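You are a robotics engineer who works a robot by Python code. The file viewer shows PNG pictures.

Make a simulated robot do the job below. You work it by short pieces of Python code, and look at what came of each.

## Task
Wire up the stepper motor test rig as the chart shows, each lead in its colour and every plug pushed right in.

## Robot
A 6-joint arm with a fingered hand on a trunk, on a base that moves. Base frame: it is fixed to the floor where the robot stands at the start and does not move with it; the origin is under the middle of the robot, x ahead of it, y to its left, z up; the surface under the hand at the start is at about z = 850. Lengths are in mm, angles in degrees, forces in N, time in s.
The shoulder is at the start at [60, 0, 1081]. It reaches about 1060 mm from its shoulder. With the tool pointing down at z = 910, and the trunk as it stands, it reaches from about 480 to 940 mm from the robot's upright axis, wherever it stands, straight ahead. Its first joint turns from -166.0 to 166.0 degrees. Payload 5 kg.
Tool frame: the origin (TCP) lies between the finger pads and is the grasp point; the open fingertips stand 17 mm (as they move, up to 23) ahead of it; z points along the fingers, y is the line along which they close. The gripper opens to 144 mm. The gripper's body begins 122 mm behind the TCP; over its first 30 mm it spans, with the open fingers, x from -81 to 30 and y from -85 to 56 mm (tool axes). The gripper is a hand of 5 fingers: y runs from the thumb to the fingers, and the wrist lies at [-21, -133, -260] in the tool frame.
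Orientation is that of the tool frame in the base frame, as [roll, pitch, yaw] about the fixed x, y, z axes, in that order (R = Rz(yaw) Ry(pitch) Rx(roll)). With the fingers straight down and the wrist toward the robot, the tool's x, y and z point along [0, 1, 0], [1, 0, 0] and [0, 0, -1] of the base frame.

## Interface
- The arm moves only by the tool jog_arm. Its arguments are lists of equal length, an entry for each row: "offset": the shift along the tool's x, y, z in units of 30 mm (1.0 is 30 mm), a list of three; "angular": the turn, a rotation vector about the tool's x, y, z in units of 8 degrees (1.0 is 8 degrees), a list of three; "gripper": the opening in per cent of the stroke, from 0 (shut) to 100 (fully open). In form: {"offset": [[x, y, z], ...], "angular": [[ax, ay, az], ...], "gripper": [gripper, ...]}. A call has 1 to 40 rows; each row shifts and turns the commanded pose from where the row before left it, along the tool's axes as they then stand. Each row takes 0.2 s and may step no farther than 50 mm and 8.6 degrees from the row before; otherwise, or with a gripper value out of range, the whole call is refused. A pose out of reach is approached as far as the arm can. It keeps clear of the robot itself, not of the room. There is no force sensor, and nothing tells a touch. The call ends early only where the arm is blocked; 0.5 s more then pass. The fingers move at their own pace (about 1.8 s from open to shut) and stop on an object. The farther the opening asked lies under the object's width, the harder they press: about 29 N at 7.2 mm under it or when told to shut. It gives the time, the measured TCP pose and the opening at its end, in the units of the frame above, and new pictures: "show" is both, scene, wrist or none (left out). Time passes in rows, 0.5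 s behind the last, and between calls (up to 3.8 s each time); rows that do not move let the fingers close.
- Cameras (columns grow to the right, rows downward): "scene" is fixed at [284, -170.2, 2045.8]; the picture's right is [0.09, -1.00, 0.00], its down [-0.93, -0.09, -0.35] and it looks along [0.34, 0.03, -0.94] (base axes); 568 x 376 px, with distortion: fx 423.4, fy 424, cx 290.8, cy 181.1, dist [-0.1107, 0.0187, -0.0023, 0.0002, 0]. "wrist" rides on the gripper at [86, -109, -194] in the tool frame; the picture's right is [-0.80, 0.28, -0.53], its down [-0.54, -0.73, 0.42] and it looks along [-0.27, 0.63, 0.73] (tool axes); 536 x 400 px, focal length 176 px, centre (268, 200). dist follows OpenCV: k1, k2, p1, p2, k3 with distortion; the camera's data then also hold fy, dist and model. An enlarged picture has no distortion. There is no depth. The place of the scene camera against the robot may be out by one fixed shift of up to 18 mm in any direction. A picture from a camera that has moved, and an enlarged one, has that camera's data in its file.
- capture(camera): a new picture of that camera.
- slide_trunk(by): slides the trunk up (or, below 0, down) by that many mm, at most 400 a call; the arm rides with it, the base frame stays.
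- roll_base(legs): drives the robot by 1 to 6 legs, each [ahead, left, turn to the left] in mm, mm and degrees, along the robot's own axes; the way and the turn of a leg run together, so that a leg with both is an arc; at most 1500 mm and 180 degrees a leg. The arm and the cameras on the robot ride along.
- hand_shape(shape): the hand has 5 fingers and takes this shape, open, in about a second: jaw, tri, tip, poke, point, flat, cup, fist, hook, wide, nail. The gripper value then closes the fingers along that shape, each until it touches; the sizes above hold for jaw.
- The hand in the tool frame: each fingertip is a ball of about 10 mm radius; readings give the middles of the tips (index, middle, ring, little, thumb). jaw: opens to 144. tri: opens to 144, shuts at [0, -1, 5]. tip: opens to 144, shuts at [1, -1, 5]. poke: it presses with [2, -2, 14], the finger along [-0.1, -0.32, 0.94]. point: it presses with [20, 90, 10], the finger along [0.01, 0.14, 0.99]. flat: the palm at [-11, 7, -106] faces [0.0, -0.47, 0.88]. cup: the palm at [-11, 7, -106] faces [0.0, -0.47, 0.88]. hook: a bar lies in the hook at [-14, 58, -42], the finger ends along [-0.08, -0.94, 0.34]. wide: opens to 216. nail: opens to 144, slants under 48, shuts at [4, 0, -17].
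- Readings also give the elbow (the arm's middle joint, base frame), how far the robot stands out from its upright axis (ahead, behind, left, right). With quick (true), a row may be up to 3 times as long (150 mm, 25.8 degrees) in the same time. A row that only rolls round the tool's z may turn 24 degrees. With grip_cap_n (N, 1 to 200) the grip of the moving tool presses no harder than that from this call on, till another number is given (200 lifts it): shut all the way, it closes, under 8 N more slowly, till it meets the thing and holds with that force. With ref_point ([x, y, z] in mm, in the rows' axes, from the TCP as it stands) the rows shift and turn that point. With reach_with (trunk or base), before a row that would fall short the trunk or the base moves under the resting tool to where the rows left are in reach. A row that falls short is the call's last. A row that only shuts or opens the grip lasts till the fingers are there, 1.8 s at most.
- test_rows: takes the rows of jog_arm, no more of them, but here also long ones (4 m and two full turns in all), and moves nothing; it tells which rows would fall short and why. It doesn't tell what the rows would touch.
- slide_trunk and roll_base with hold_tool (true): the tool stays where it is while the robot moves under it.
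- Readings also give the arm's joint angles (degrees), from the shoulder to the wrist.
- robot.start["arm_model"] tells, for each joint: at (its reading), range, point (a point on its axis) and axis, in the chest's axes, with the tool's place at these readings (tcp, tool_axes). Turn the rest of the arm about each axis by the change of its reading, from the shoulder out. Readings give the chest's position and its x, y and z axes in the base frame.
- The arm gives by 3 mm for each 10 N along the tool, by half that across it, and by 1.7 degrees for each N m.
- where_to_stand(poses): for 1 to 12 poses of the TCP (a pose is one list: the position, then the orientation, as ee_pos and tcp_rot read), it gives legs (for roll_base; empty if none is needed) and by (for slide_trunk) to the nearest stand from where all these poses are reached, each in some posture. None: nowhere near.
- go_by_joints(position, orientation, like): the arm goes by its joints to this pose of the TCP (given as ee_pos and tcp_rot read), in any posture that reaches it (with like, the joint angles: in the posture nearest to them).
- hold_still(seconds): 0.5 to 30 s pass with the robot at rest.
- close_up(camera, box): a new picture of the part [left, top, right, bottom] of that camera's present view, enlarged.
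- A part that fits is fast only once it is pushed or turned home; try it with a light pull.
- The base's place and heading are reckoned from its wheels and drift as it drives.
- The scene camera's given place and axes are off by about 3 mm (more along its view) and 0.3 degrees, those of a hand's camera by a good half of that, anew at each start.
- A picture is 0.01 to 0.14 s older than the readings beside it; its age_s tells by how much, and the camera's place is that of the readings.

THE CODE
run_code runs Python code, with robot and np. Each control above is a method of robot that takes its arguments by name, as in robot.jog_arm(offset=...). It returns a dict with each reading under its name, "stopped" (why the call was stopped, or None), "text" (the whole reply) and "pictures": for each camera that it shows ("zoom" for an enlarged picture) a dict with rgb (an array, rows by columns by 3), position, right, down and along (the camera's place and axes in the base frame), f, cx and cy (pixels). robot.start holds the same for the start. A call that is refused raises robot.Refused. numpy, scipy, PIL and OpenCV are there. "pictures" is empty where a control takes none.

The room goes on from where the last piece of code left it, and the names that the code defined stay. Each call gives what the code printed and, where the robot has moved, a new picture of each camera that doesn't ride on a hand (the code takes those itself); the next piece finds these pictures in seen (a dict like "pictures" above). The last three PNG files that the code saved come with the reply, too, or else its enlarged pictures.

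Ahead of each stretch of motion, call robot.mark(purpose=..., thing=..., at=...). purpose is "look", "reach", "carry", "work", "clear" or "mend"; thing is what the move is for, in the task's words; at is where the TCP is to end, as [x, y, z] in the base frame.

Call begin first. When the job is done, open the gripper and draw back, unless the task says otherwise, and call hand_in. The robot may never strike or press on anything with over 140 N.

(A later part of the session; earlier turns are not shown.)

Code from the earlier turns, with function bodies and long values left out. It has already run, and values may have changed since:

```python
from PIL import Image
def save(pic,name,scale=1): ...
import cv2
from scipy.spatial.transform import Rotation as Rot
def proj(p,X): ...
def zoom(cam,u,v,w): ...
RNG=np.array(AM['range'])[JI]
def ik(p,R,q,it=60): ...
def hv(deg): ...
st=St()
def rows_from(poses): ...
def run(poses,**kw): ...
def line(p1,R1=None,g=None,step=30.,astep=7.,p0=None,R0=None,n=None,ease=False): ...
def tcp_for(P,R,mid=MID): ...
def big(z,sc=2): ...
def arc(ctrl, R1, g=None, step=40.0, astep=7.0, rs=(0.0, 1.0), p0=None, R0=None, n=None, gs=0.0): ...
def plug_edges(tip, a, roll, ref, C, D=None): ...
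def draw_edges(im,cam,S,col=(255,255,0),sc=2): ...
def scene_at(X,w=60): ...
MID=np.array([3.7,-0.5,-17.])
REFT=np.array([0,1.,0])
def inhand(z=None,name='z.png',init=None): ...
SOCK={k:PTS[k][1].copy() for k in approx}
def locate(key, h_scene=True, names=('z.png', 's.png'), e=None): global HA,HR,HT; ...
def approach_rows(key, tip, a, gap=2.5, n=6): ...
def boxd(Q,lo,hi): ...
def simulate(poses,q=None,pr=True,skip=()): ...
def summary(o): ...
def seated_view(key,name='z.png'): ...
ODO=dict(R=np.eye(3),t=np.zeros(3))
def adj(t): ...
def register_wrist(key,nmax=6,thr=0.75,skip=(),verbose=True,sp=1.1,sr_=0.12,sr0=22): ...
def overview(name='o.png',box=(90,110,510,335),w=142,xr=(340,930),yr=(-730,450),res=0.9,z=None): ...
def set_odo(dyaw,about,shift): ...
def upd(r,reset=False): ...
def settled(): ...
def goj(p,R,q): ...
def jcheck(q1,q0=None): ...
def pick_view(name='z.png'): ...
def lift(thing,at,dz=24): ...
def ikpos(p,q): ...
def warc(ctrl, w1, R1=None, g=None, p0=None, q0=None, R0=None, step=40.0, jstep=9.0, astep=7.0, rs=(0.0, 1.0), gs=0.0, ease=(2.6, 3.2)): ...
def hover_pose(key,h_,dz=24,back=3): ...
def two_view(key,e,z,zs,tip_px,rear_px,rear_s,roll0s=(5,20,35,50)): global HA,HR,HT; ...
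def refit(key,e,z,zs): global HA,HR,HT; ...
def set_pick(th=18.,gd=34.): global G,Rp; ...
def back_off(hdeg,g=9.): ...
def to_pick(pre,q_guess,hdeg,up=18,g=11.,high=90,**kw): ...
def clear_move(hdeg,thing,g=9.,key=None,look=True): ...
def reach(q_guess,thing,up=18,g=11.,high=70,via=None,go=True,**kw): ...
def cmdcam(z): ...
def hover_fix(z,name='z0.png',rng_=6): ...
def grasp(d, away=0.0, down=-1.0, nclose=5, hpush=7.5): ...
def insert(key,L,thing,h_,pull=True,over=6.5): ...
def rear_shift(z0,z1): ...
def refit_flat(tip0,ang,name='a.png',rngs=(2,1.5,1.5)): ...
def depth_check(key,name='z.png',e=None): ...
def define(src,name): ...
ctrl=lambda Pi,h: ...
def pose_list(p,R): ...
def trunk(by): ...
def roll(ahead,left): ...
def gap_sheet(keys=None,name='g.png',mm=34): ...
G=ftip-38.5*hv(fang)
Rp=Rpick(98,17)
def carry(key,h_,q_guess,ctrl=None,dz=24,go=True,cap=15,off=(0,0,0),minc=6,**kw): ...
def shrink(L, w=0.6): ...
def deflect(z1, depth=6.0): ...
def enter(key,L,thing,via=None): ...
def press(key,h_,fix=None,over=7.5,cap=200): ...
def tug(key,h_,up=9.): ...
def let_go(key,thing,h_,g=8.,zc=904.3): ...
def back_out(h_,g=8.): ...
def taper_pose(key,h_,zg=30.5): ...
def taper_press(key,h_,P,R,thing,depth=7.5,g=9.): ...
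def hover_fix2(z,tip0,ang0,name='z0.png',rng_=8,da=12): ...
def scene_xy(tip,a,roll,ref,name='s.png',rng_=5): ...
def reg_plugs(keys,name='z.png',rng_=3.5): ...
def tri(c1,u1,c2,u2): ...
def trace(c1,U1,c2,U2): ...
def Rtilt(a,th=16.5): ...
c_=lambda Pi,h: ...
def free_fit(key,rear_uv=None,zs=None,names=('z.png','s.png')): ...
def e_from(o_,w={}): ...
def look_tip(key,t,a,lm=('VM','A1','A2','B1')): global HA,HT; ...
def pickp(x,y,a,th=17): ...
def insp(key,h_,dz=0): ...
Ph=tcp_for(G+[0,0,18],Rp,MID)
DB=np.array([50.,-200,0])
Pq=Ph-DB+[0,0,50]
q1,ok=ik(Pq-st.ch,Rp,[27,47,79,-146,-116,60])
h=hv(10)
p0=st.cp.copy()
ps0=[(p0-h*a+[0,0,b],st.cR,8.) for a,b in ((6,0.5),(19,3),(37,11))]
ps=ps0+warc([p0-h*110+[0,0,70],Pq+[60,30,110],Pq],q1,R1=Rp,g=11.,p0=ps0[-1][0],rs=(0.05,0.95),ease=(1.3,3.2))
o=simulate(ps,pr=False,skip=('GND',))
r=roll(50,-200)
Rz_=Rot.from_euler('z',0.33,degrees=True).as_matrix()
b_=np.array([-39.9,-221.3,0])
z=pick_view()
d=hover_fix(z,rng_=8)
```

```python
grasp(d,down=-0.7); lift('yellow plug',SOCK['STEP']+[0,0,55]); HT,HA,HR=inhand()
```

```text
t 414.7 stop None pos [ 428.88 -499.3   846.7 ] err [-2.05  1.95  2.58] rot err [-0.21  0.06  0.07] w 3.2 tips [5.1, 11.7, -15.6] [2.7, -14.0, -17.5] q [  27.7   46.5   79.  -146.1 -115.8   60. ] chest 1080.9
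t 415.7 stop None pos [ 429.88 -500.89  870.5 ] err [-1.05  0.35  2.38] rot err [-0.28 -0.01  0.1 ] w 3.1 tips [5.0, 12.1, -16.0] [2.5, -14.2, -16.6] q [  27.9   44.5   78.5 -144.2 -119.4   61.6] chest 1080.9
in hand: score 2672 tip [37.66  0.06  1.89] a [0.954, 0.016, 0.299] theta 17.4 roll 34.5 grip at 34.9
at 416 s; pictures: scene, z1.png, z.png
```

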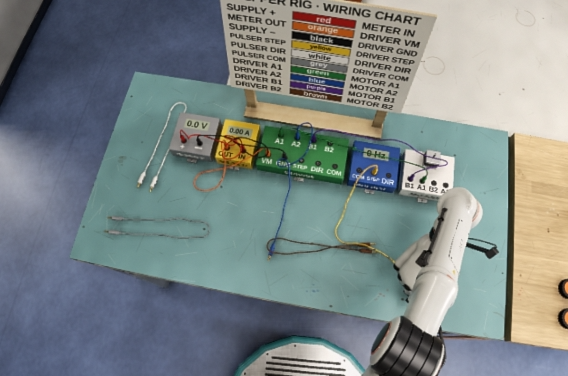

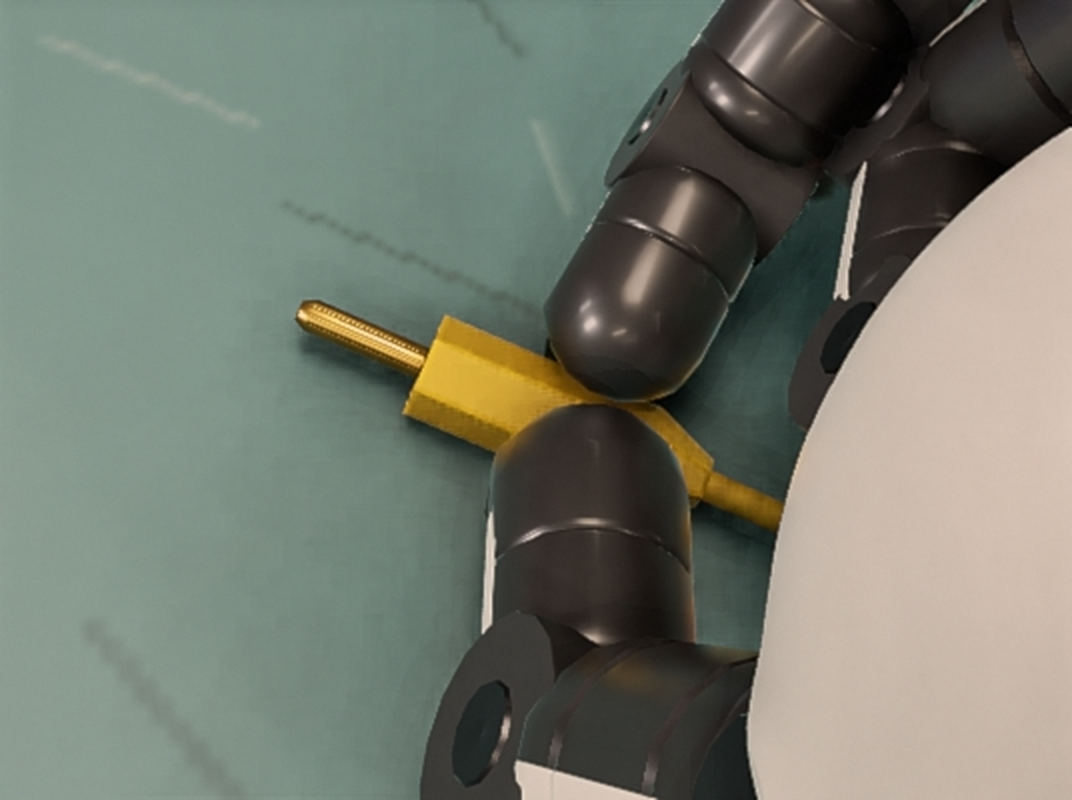

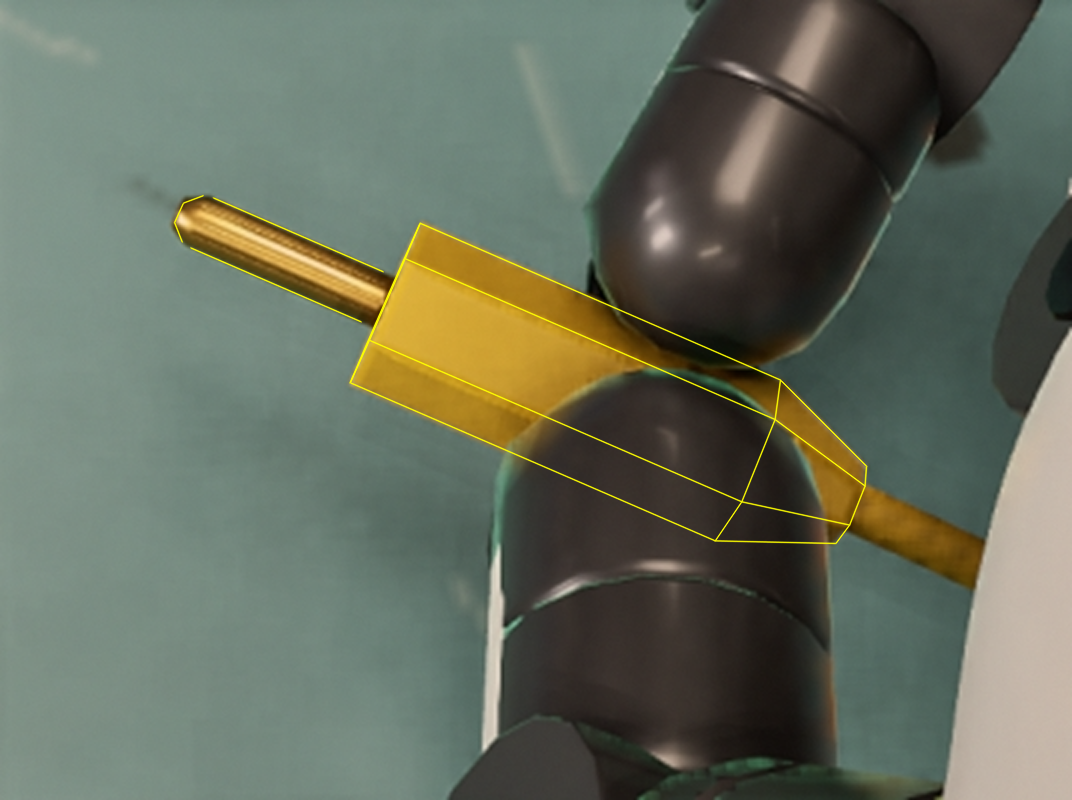

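```python
zs=scene_at(SOCK['STEP'],50); cs=adj(zs); im=big(zs,2)
for r_ in (2,6.5):
    pts=proj(cs,SOCK['STEP']+np.c_[np.cos(np.linspace(0,6.3,40))*r_,np.sin(np.linspace(0,6.3,40))*r_,np.zeros(40)])*2; cv2.polylines(im,[pts.astype(np.int32)],True,(255,255,0),1)
for v,c_ in (([20,0,0],(255,0,0)),([0,20,0],(0,255,0)),([0,0,20],(0,255,255))): cv2.line(im,tuple((proj(cs,SOCK['STEP'])*2).astype(int)),tuple((proj(cs,SOCK['STEP']+v)*2).astype(int)),c_,1)
Image.fromarray(im).save('s.png')
carry('STEP',10,[9,41,101,-51,-71,-24],ctrl=lambda Pi,h:[st.cp+[30,20,110],Pi-h*130+[0,-60,70]],off=(-8,-8,0),go=False); print([np.round(p[0]).tolist() for p in st.ps])
```

```text
seated: {'boxes': (np.float64(9.5), 6), 'GND': (np.float64(13.8), 7)} [  9.  41. 101. -53. -69. -24.]
{'ok': True, 'n': 21, 'maxstep': np.float64(7.6), 'travel': 97, 'sv': 63, 'clr': [(36, 'bench'), (73, 'bench'), (96, 'bench'), (110, 'bench'), (121, 'bench'), (128, 'bench'), (134, 'bench'), (121, 'boxes'), (91, 'boxes'), (63, 'boxes'), (37, 'GND')], 'q': array([ 10.,  36., 103., -56., -69., -20.])}
NOT RUN
[[435.0, -498.0, 881.0], [445.0, -488.0, 900.0], [458.0, -473.0, 919.0], [471.0, -457.0, 932.0], [484.0, -442.0, 943.0], [496.0, -427.0, 952.0], [509.0, -411.0, 960.0], [521.0, -396.0, 967.0], [534.0, -380.0, 972.0], [548.0, -364.0, 978.0], [562.0, -347.0, 982.0], [578.0, -328.0, 986.0], [596.0, -308.0, 990.0], [617.0, -284.0, 992.0], [641.0, -257.0, 993.0], [666.0, -231.0, 992.0], [692.0, -206.0, 989.0], [718.0, -182.0, 982.0], [743.0, -161.0, 974.0], [760.0, -149.0, 966.0], [769.0, -143.0, 962.0]]
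at 416 s; pictures: s.png
```

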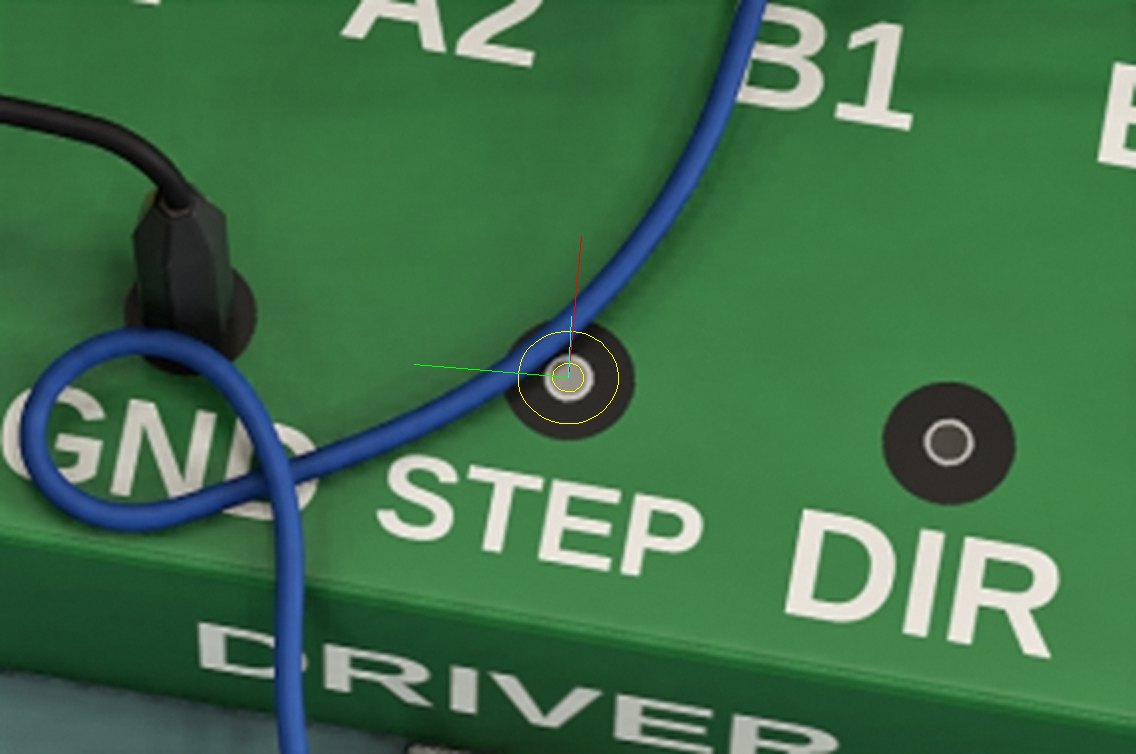

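```python
if carry('STEP',10,[9,41,101,-51,-71,-24],ctrl=lambda Pi,h:[st.cp+[30,20,110],Pi-h*130+[0,-60,70]],off=(0,-2,0)):
    LW,LB=locate('STEP'); o_=reg_plugs(['VM','GND','A2','B1'],'z1.png'); print(e_from(o_)); save(scene_at([700,-230,900],190),'s2.png',2)
```

```text
seated: {'boxes': (np.float64(9.5), 6), 'GND': (np.float64(13.8), 7)} [  9.  41. 101. -53. -69. -24.]
{'ok': True, 'n': 21, 'maxstep': np.float64(7.5), 'travel': 97, 'sv': 63, 'clr': [(36, 'bench'), (73, 'bench'), (96, 'bench'), (111, 'bench'), (121, 'bench'), (128, 'bench'), (134, 'bench'), (117, 'boxes'), (88, 'boxes'), (61, 'GND'), (29, 'GND')], 'q': array([  9.,  37., 102., -56., -68., -20.])}
t 420.4 stop None pos [ 774.13 -134.01  961.2 ] err [-2.77  2.97 -0.39] rot err [ 0.   -0.15 -0.08] w 3.1 tips [5.6, 11.2, -15.4] [3.4, -12.9, -18.2] q [  9.5  36.2 102.2 -55.7 -67.7 -20.5] chest 1080.6
register [('STEP', 0.85), ('DIR', 0.75), ('COM', 0.94), ('B2', 0.76)] e [ 1.48 -2.48  0.51 -0.11  0.03 -0.05] sd [0.37 0.28 0.33] max res 0.07
in hand: score 2486 tip [37.73 -0.51  0.1 ] a [0.964, 0.0, 0.267] theta 15.5 roll 33.0 grip at 34.4
wrist only: tip-socket [-4.87 -3.17 26.  ] axis [-0.026, -0.019, -0.999]
scene: depth shift -3.0 score 0 median 0
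both: tip-socket [-7.55 -5.3  25.46] axis [-0.031, -0.022, -0.999] tool [39.15 -2.12 -2.62]
true tool - commanded [-0.47  0.17  1.56] [ 0.09 -0.24  0.18]
VM n [-0.78  0.62  0.  ] seen off: side 3.15 up -0.88 score 3829
GND n [-0.71  0.7   0.  ] seen off: side 2.9 up -0.62 score 2350
A2 n [-0.53  0.85  0.  ] seen off: side 3.01 up -0.85 score 3226
B1 n [-0.4   0.92  0.  ] seen off: side 2.96 up -0.75 score 3592
[ 2.  -2.3  0.8  0.   0.   0. ]
at 421 s; pictures: scene, z.png, s.png, s2.png
```

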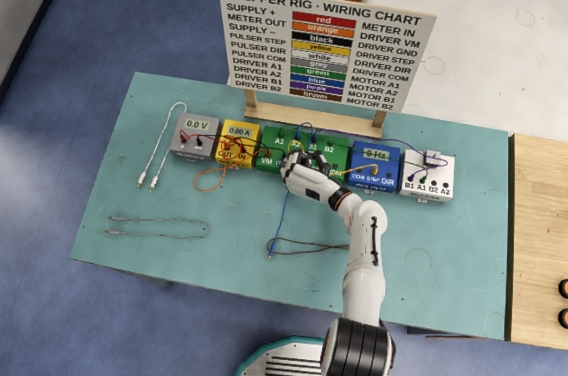

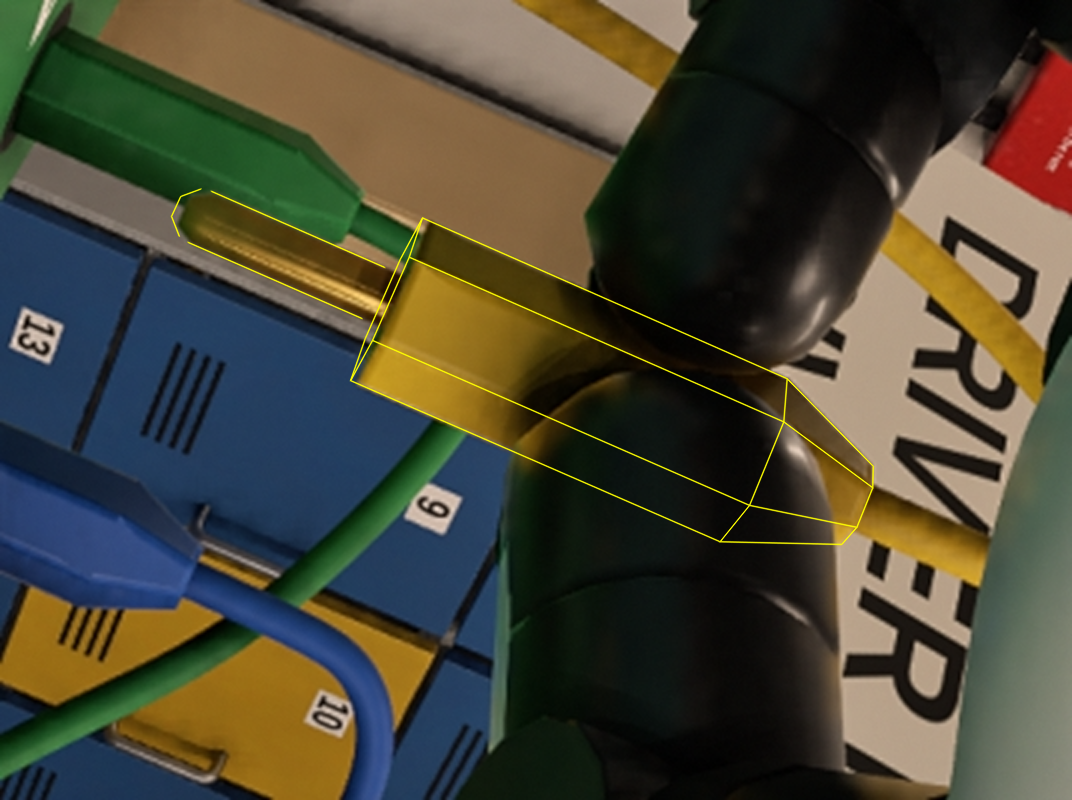

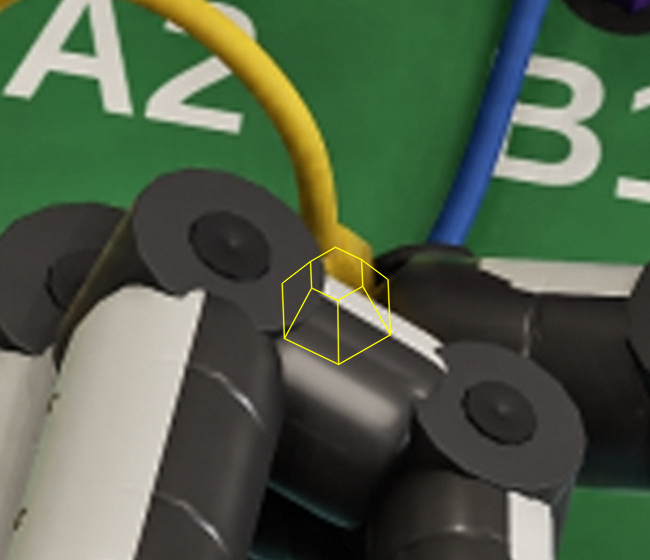

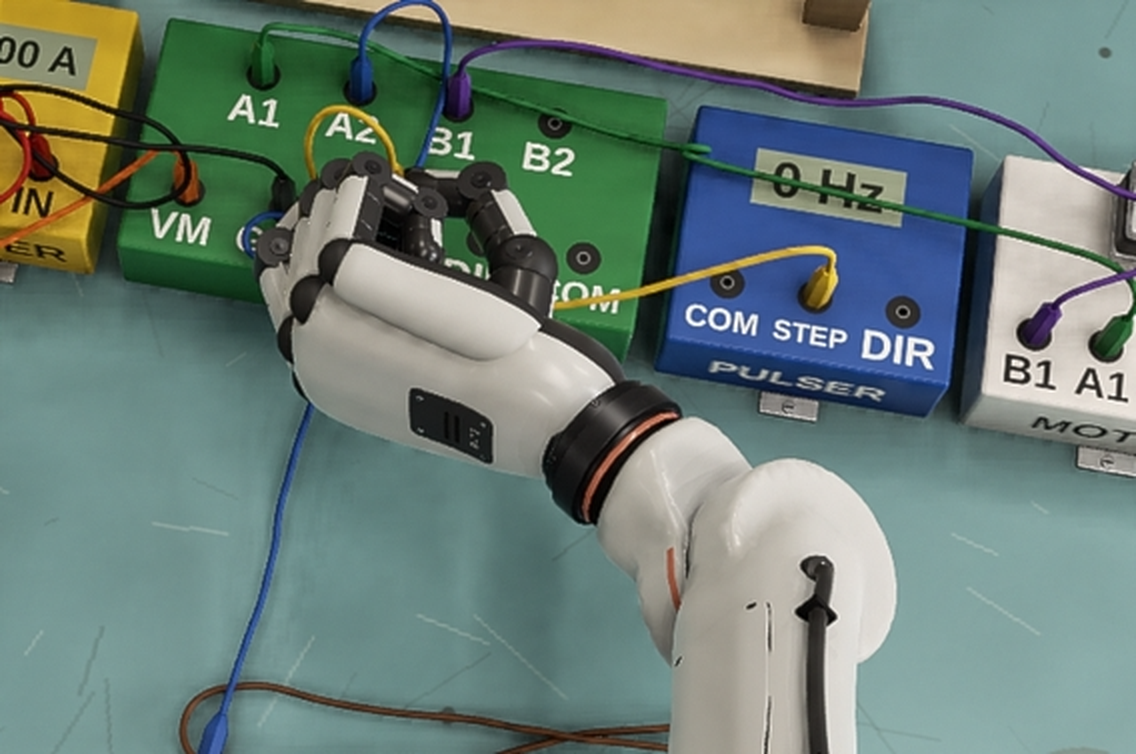

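```python
save(zoom('wrist',245,235,200),'w.png',2)
LS=shrink(LW); print(LS[0]-SOCK['STEP'],LS[1])
zs=scene_at(LS[0]-LS[1]*53,30); cs=adj(zs); im=big(zs,2)
draw_edges(im,cs,[s for s in plug_edges(LS[0],LS[1],HR,st.Rw@REFT,cs['position']) if (LS[0]-s[0])@LS[1]>42 and (LS[0]-s[1])@LS[1]>42]); Image.fromarray(im).save('s.png')
```

```text
depth off nominal 0.5; depth off nominal 0.46; 
[-5.1  -3.36 26.01] [-0.03 -0.02 -1.  ]
at 421 s; pictures: w.png, s.png
```

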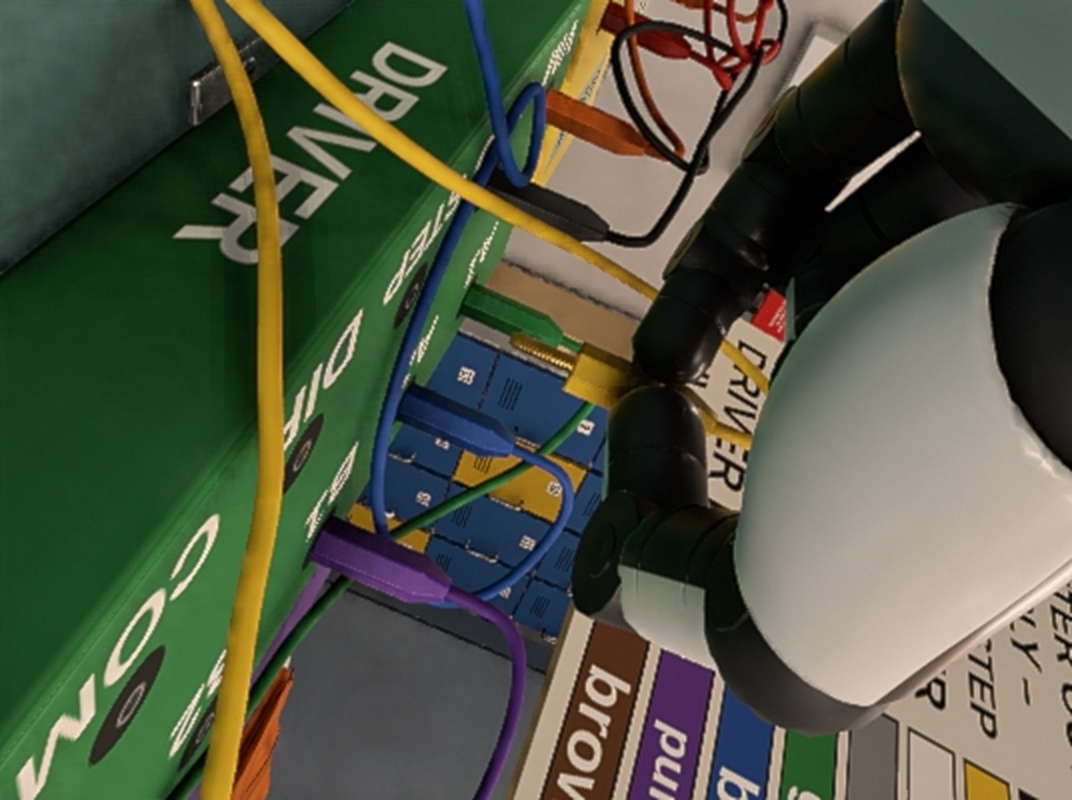

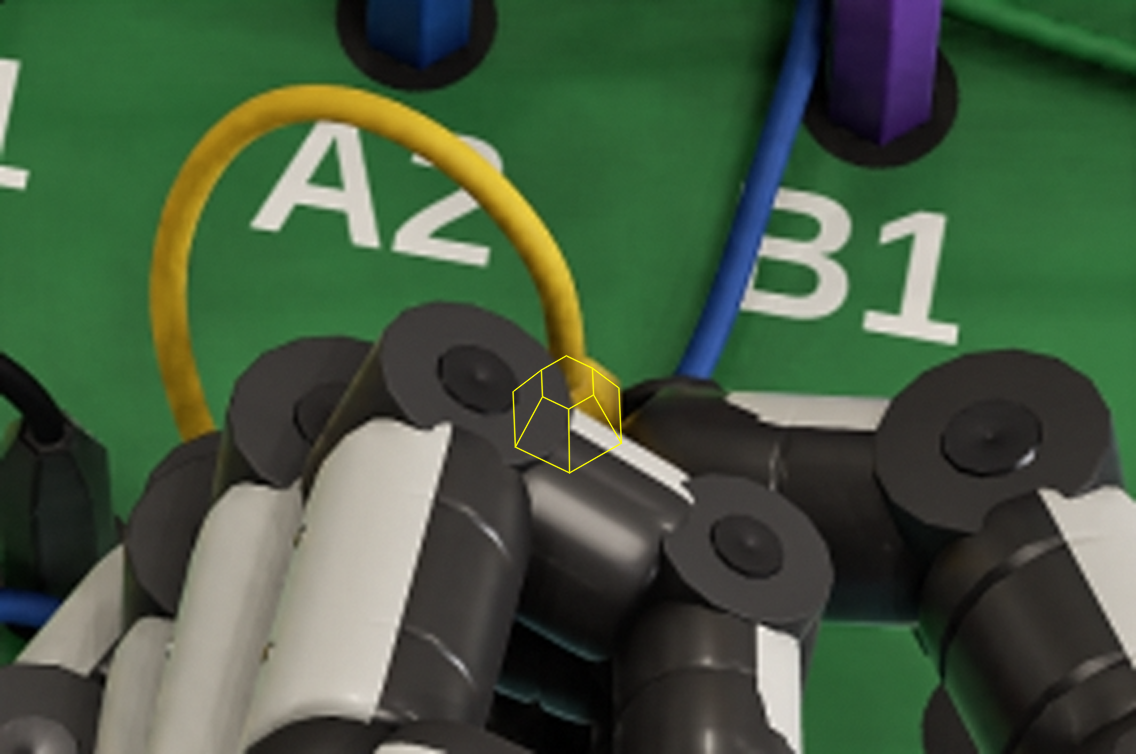

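```python
ps=approach_rows('STEP',*LS,n=6); p1,R1,_=ps[-1]; u=np.array([0.78,0.62,0])
rows=arc([p1-u*5+[0,0,8],p1-u*5+[0,0,-1.3],p1+[0,0,-1.5]],R1,n=7,rs=(0,0.6))[:-1]+[(p1+u*s_+[0,0,z_],R1,0.) for s_,z_ in ((1.5,-1.5),(6,-1.5),(10,-1.5),(11,-1.3),(8,-0.5),(3,0),(0,0))]
print(summary(simulate(rows,pr=False)))
robot.mark(purpose='work',thing='yellow plug',at=(p1+[0,0,-19]).tolist()); run(rows)
o_=reg_plugs(['VM','GND','A2','B1'],'z1.png'); e=e_from(o_); print(e)
LW,LB=locate('STEP',h_scene=False,e=e); LS=shrink(LW); print(LS[0]-SOCK['STEP']); save(zoom('wrist',250,232,80),'w.png',2); save(scene_at(SOCK['STEP']+[0,0,20],50),'s.png',2)
```

```text
{'ok': True, 'n': 13, 'maxstep': np.float64(1.4), 'travel': 9, 'sv': 76, 'clr': [(28, 'GND'), (23, 'GND'), (18, 'GND'), (13, 'GND'), (5, 'GND'), (7, 'GND'), (15, 'GND')], 'q': array([  9.,  40., 101., -52., -71., -23.])}
t 423.6 stop None pos [ 778.72 -130.9   940.6 ] err [-2.34  3.44  2.19] rot err [-0.31 -0.22  0.05] w 3.1 tips [5.6, 11.2, -15.4] [3.2, -14.1, -17.7] q [  9.4  39.7 101.6 -51.8 -70.2 -24.1] chest 1080.6
VM n [-0.78  0.62  0.  ] seen off: side 3.82 up -0.99 score 3391
GND n [-0.71  0.7   0.  ] seen off: side 4.42 up 1.55 score 2930
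A2 n [-0.53  0.85  0.  ] seen off: side 3.92 up -1.17 score 3026
B1 n [-0.39  0.92  0.  ] seen off: side 3.82 up -1.13 score 2922
[ 2.78 -2.97  1.06  0.    0.    0.  ]
in hand: score 2410 tip [37.46 -0.65  0.36] a [0.962, -0.004, 0.271] theta 15.8 roll 33.9 grip at 34.3
wrist only: tip-socket [0.15 0.04 3.82] axis [0.003, -0.009, -1.0]
true tool - commanded [-0.83  0.33  2.68] [-0.25 -0.14  0.18]
depth off nominal 0.71; depth off nominal 0.6; 
[-0.18 -0.22  3.83]
at 424 s; pictures: scene, z.png, w.png, s.png
```

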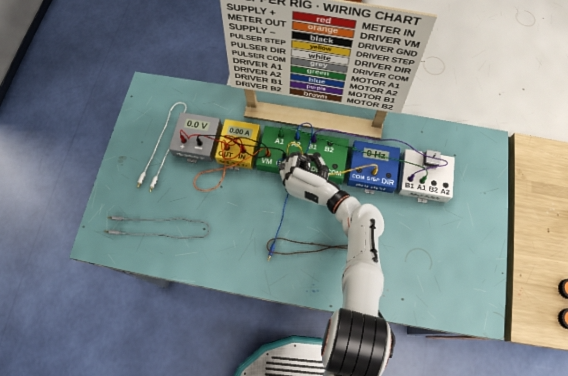

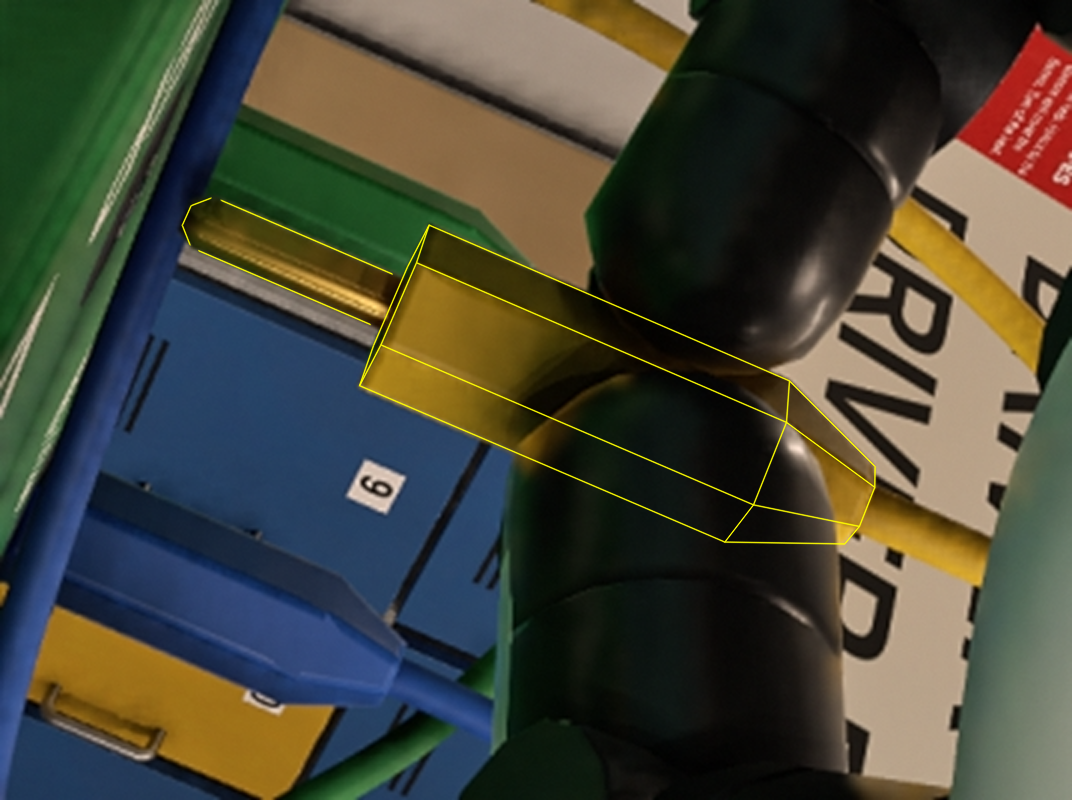

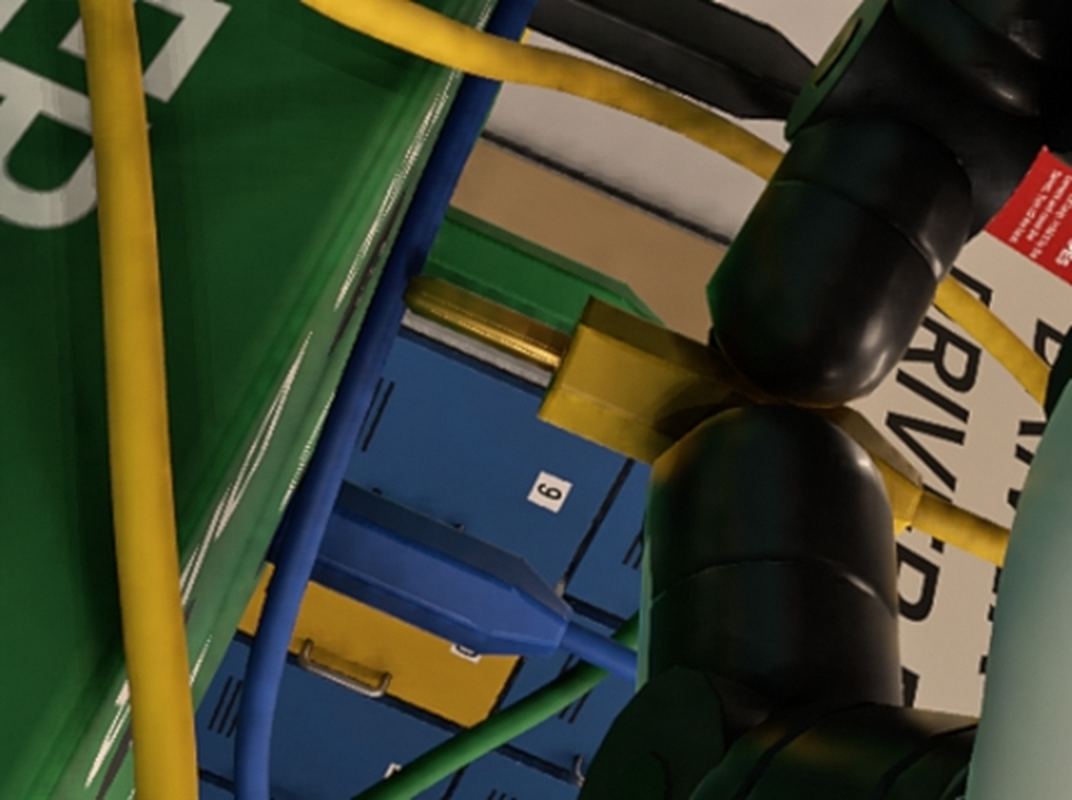

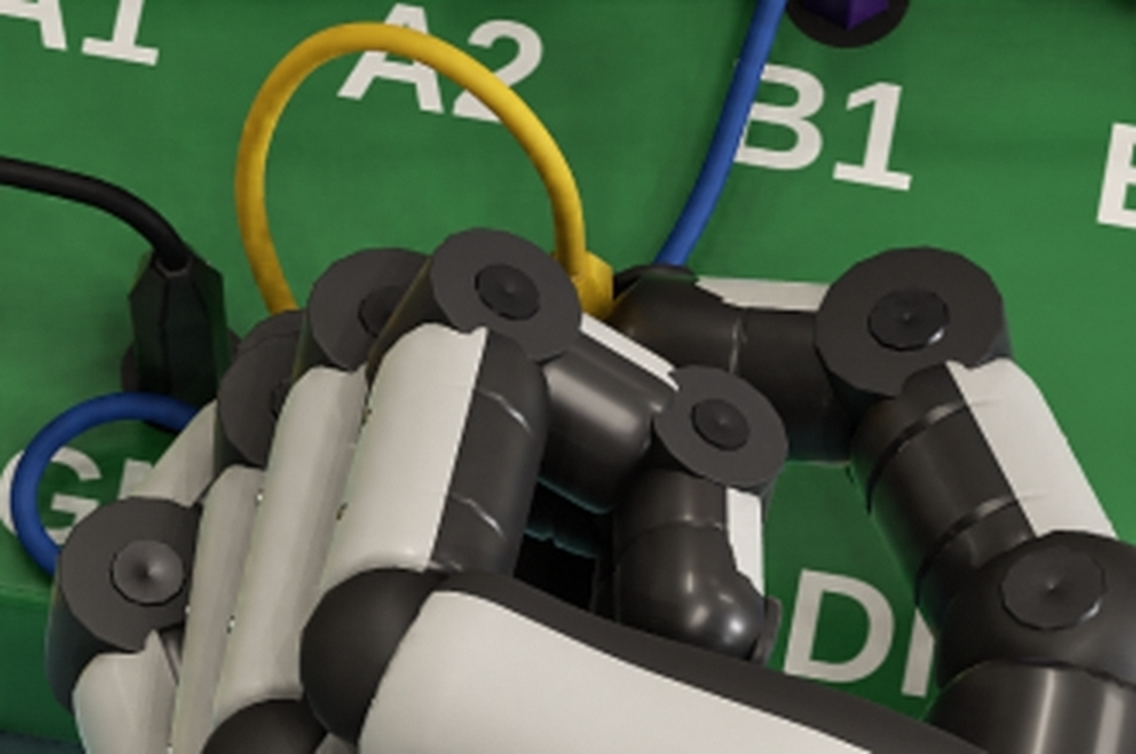

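```python
ps=approach_rows('STEP',*LS,n=6); p1,R1,_=ps[-1]; u=np.array([0.95,0.30,0]); print(p1-st.cp)
rows=[(p1+u*s_+[0,0,z_],R1,0.) for s_,z_ in ((0,-0.8),(1,-2.0),(5,-2.3),(12,-2.3),(20,-2.3),(24,-2.3),(24,-2.0),(20,-0.8),(11,0),(3,0.3),(0,0.3))]
print(summary(simulate(rows,pr=False)))
robot.mark(purpose='mend',thing='blue cord at STEP',at=p1.tolist()); run(rows[:6]); save(scene_at(SOCK['STEP']+[0,0,20],50),'s2.png',2); save(zoom('wrist',250,232,80),'z2.png',2)
```

```text
[ 0.24 -0.13 -1.33]
{'ok': True, 'n': 11, 'maxstep': np.float64(1.8), 'travel': 11, 'sv': 77, 'clr': [(15, 'GND'), (10, 'GND'), (-2, 'GND'), (-4, 'GND'), (5, 'GND'), (15, 'GND')], 'q': array([  9.,  41., 101., -52., -71., -23.])}
t 425.3 stop None pos [ 799.6  -125.23  936.  ] err [-4.5   2.04  1.22] rot err [-0.37  0.08  0.37] w 2.5 tips [5.6, 11.2, -15.4] [3.2, -14.1, -17.7] q [  8.5  42.7  96.7 -52.4 -69.3 -22.1] chest 1080.6
at 425 s; pictures: scene, s2.png, z2.png
```

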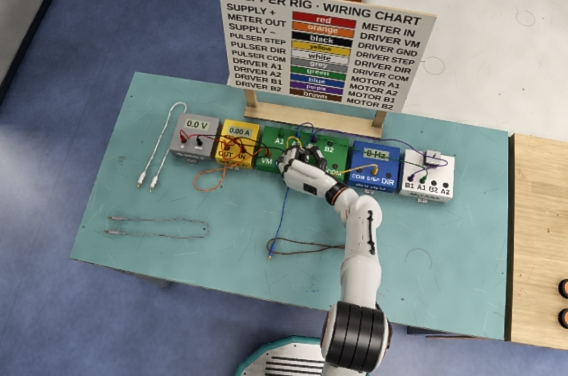

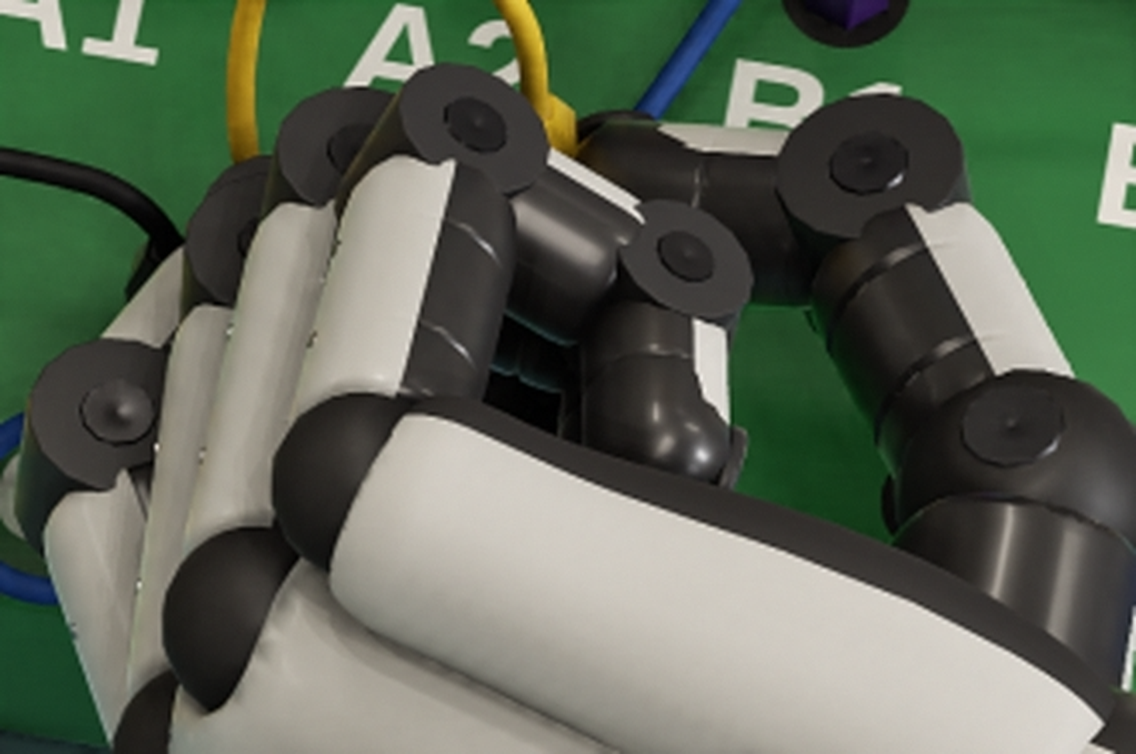

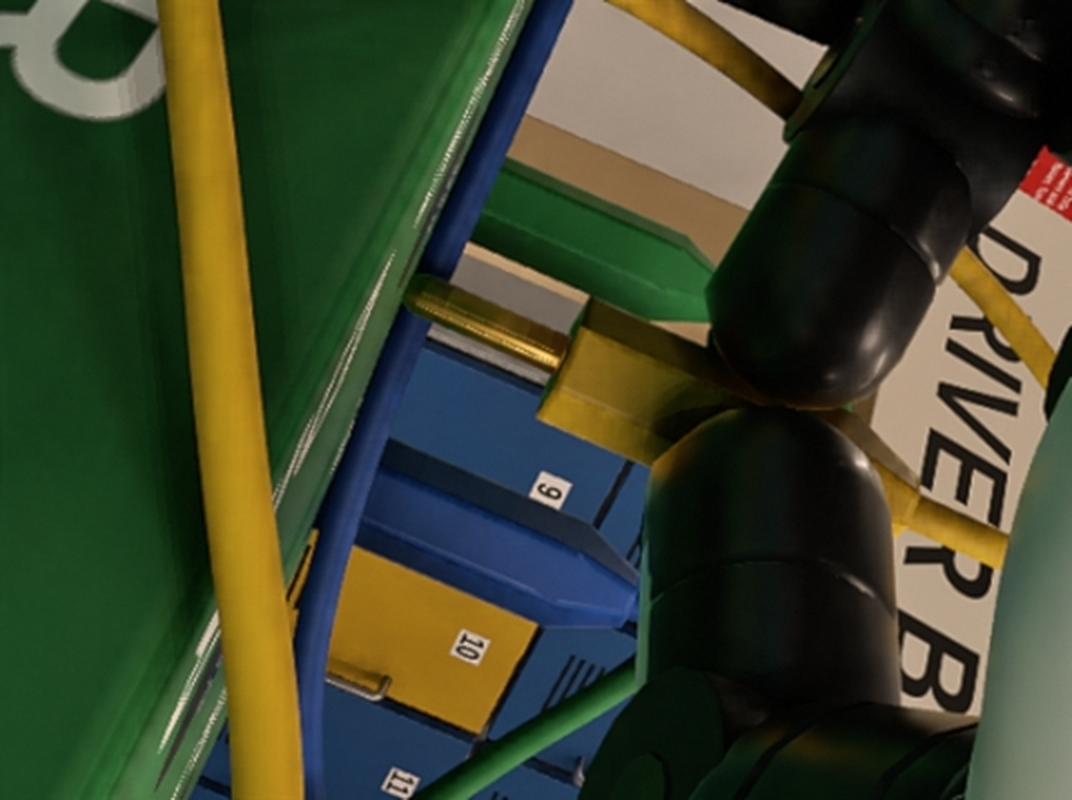

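```python
run(rows[7:])
o_=reg_plugs(['VM','GND','A2','B1'],'z1.png'); e=e_from(o_); print(e)
LW,LB=locate('STEP',h_scene=False,e=e); LS=shrink(LW); print(LS[0]-SOCK['STEP']); save(zoom('wrist',250,232,80),'w.png',2); save(scene_at(SOCK['STEP']+[0,0,20],50),'s.png',2)
```

```text
t 426.4 stop None pos [ 778.62 -130.3   940.3 ] err [-2.69  4.17  2.92] rot err [-0.44 -0.13  0.08] w 1.8 tips [5.6, 11.2, -15.4] [2.7, -13.7, -18.1] q [  9.5  39.9 101.5 -51.5 -70.7 -23.7] chest 1080.6
VM n [-0.78  0.62  0.  ] seen off: side 4.53 up 2.38 score 3136
GND n [-0.71  0.7   0.  ] seen off: side -3.5 up -1.29 score 2117
A2 n [-0.52  0.85  0.  ] seen off: side -3.33 up 2.86 score 2932
B1 n [-0.39  0.92  0.  ] seen off: side 2.84 up 0.09 score 2035
[ 1.16  0.78 -1.24  0.    0.    0.  ]
in hand: score 2142 tip [38.04 -1.37 -0.62] a [0.972, -0.021, 0.233] theta 13.4 roll 33.1 grip at 34.6
wrist only: tip-socket [-2.18  4.1   2.34] axis [-0.034, -0.025, -0.999]
true tool - commanded [-2.43  5.15  2.52] [-0.38 -0.21  0.2 ]
depth off nominal -0.6; depth off nominal 0.82; 
[-1.89  4.32  2.33]
at 426 s; pictures: scene, z.png, w.png, s.png
```

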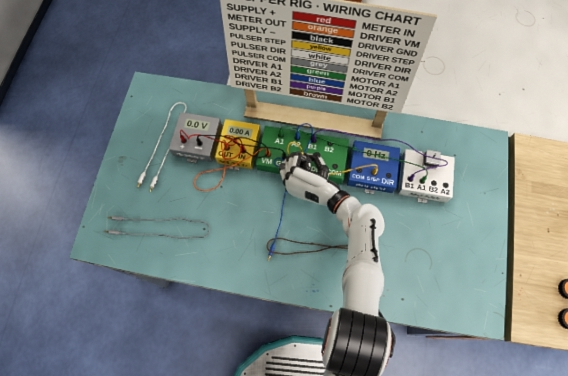

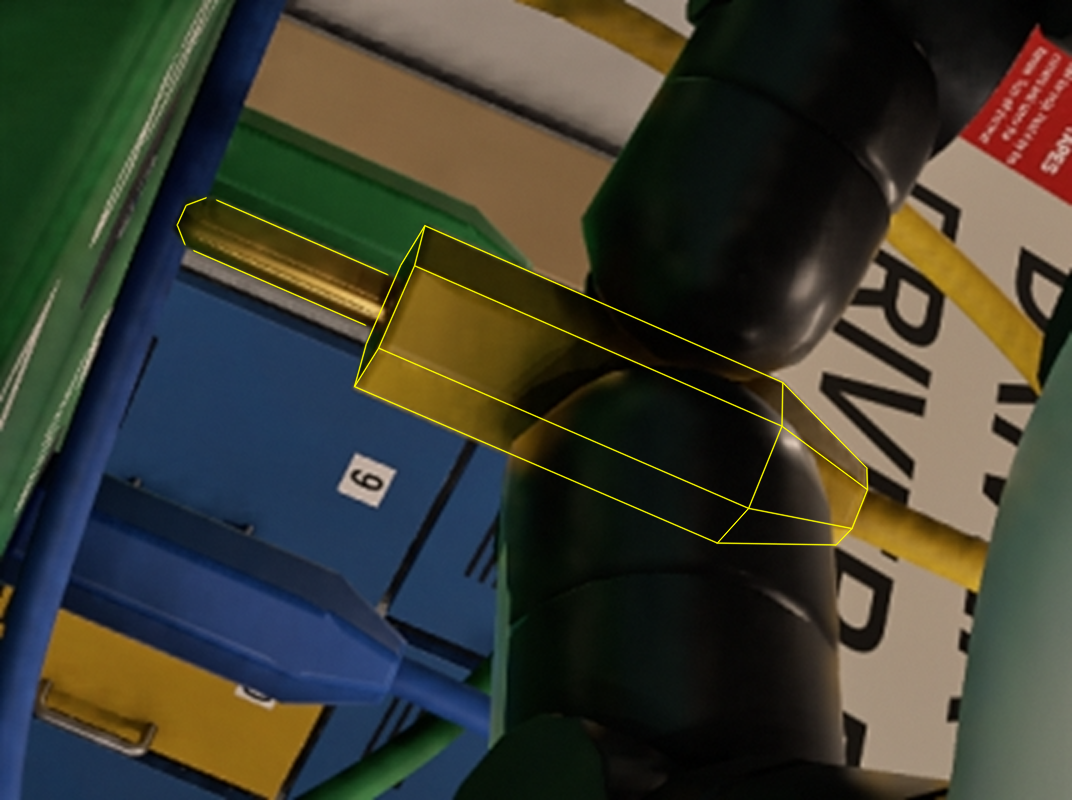

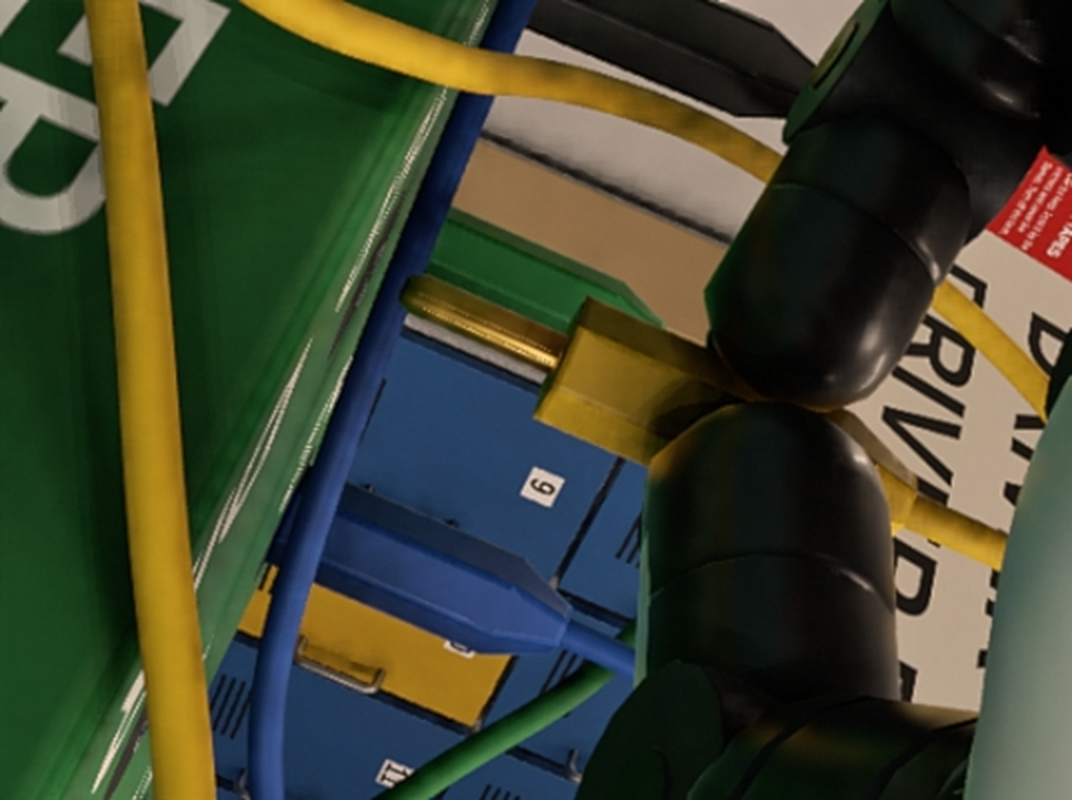

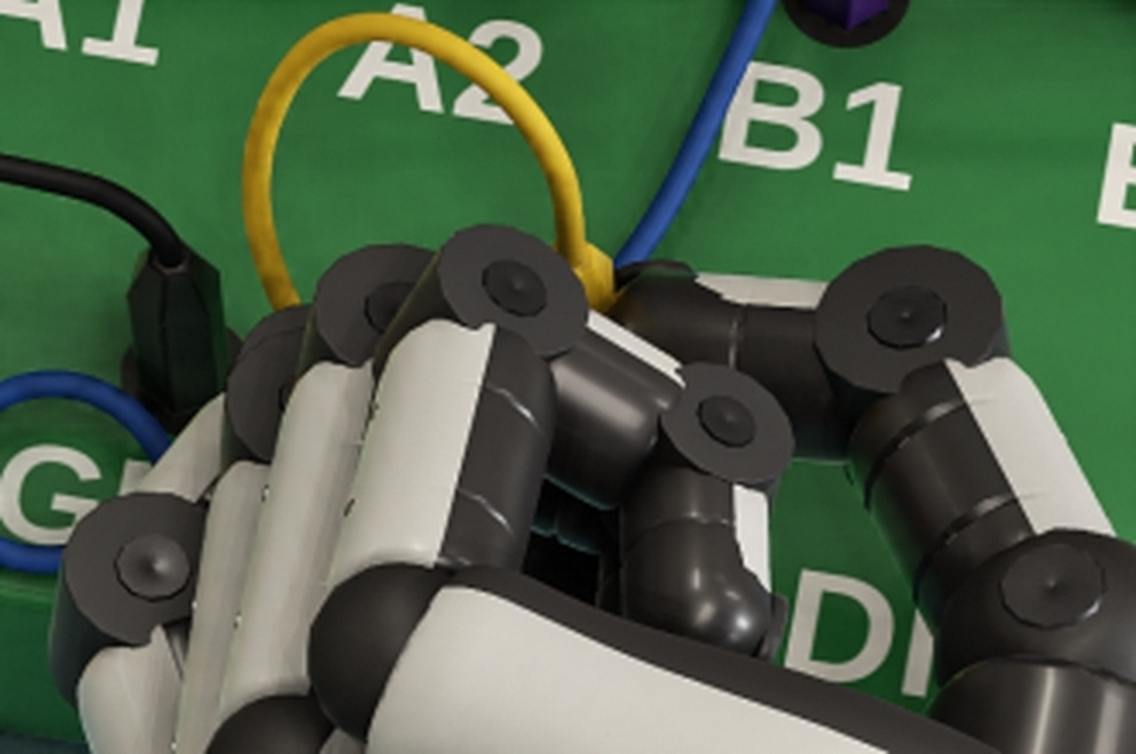

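```python
print(ODO)
ODO['t']=ODO['t']+np.array([2.3,-2.7,0])
o_=reg_plugs(['VM','GND','A2','B1'],'z1.png'); e=e_from(o_); print(e)
LW,LB=locate('STEP',h_scene=False,e=e); LS=shrink(LW); print(LS[0]-SOCK['STEP'],LS[1])
```

```text
{'R': array([[ 1., -0.,  0.],
       [ 0.,  1.,  0.],
       [ 0.,  0.,  1.]]), 't': array([ 0.71, -1.44,  0.  ])}
VM n [-0.79  0.61  0.  ] seen off: side 1.42 up 0.4 score 3306
GND n [-0.72  0.69  0.  ] seen off: side 1.44 up -0.55 score 3619
A2 n [-0.53  0.85  0.  ] seen off: side 1.25 up -0.01 score 2992
B1 n [-0.4   0.92  0.  ] seen off: side 1.37 up 0.11 score 3092
[ 1.01 -0.97 -0.05  0.    0.    0.  ]
in hand: score 2176 tip [38.03 -1.31 -0.63] a [0.972, -0.018, 0.234] theta 13.5 roll 32.8 grip at 34.6
wrist only: tip-socket [-0.04 -0.3   3.53] axis [-0.033, -0.022, -0.999]
true tool - commanded [-0.28  0.7   3.71] [-0.38 -0.21  0.2 ]
depth off nominal -0.57; depth off nominal 0.76; 
[ 0.23 -0.09  3.52] [-0.02 -0.01 -1.  ]
at 426 s; pictures: z.png, s.png
```

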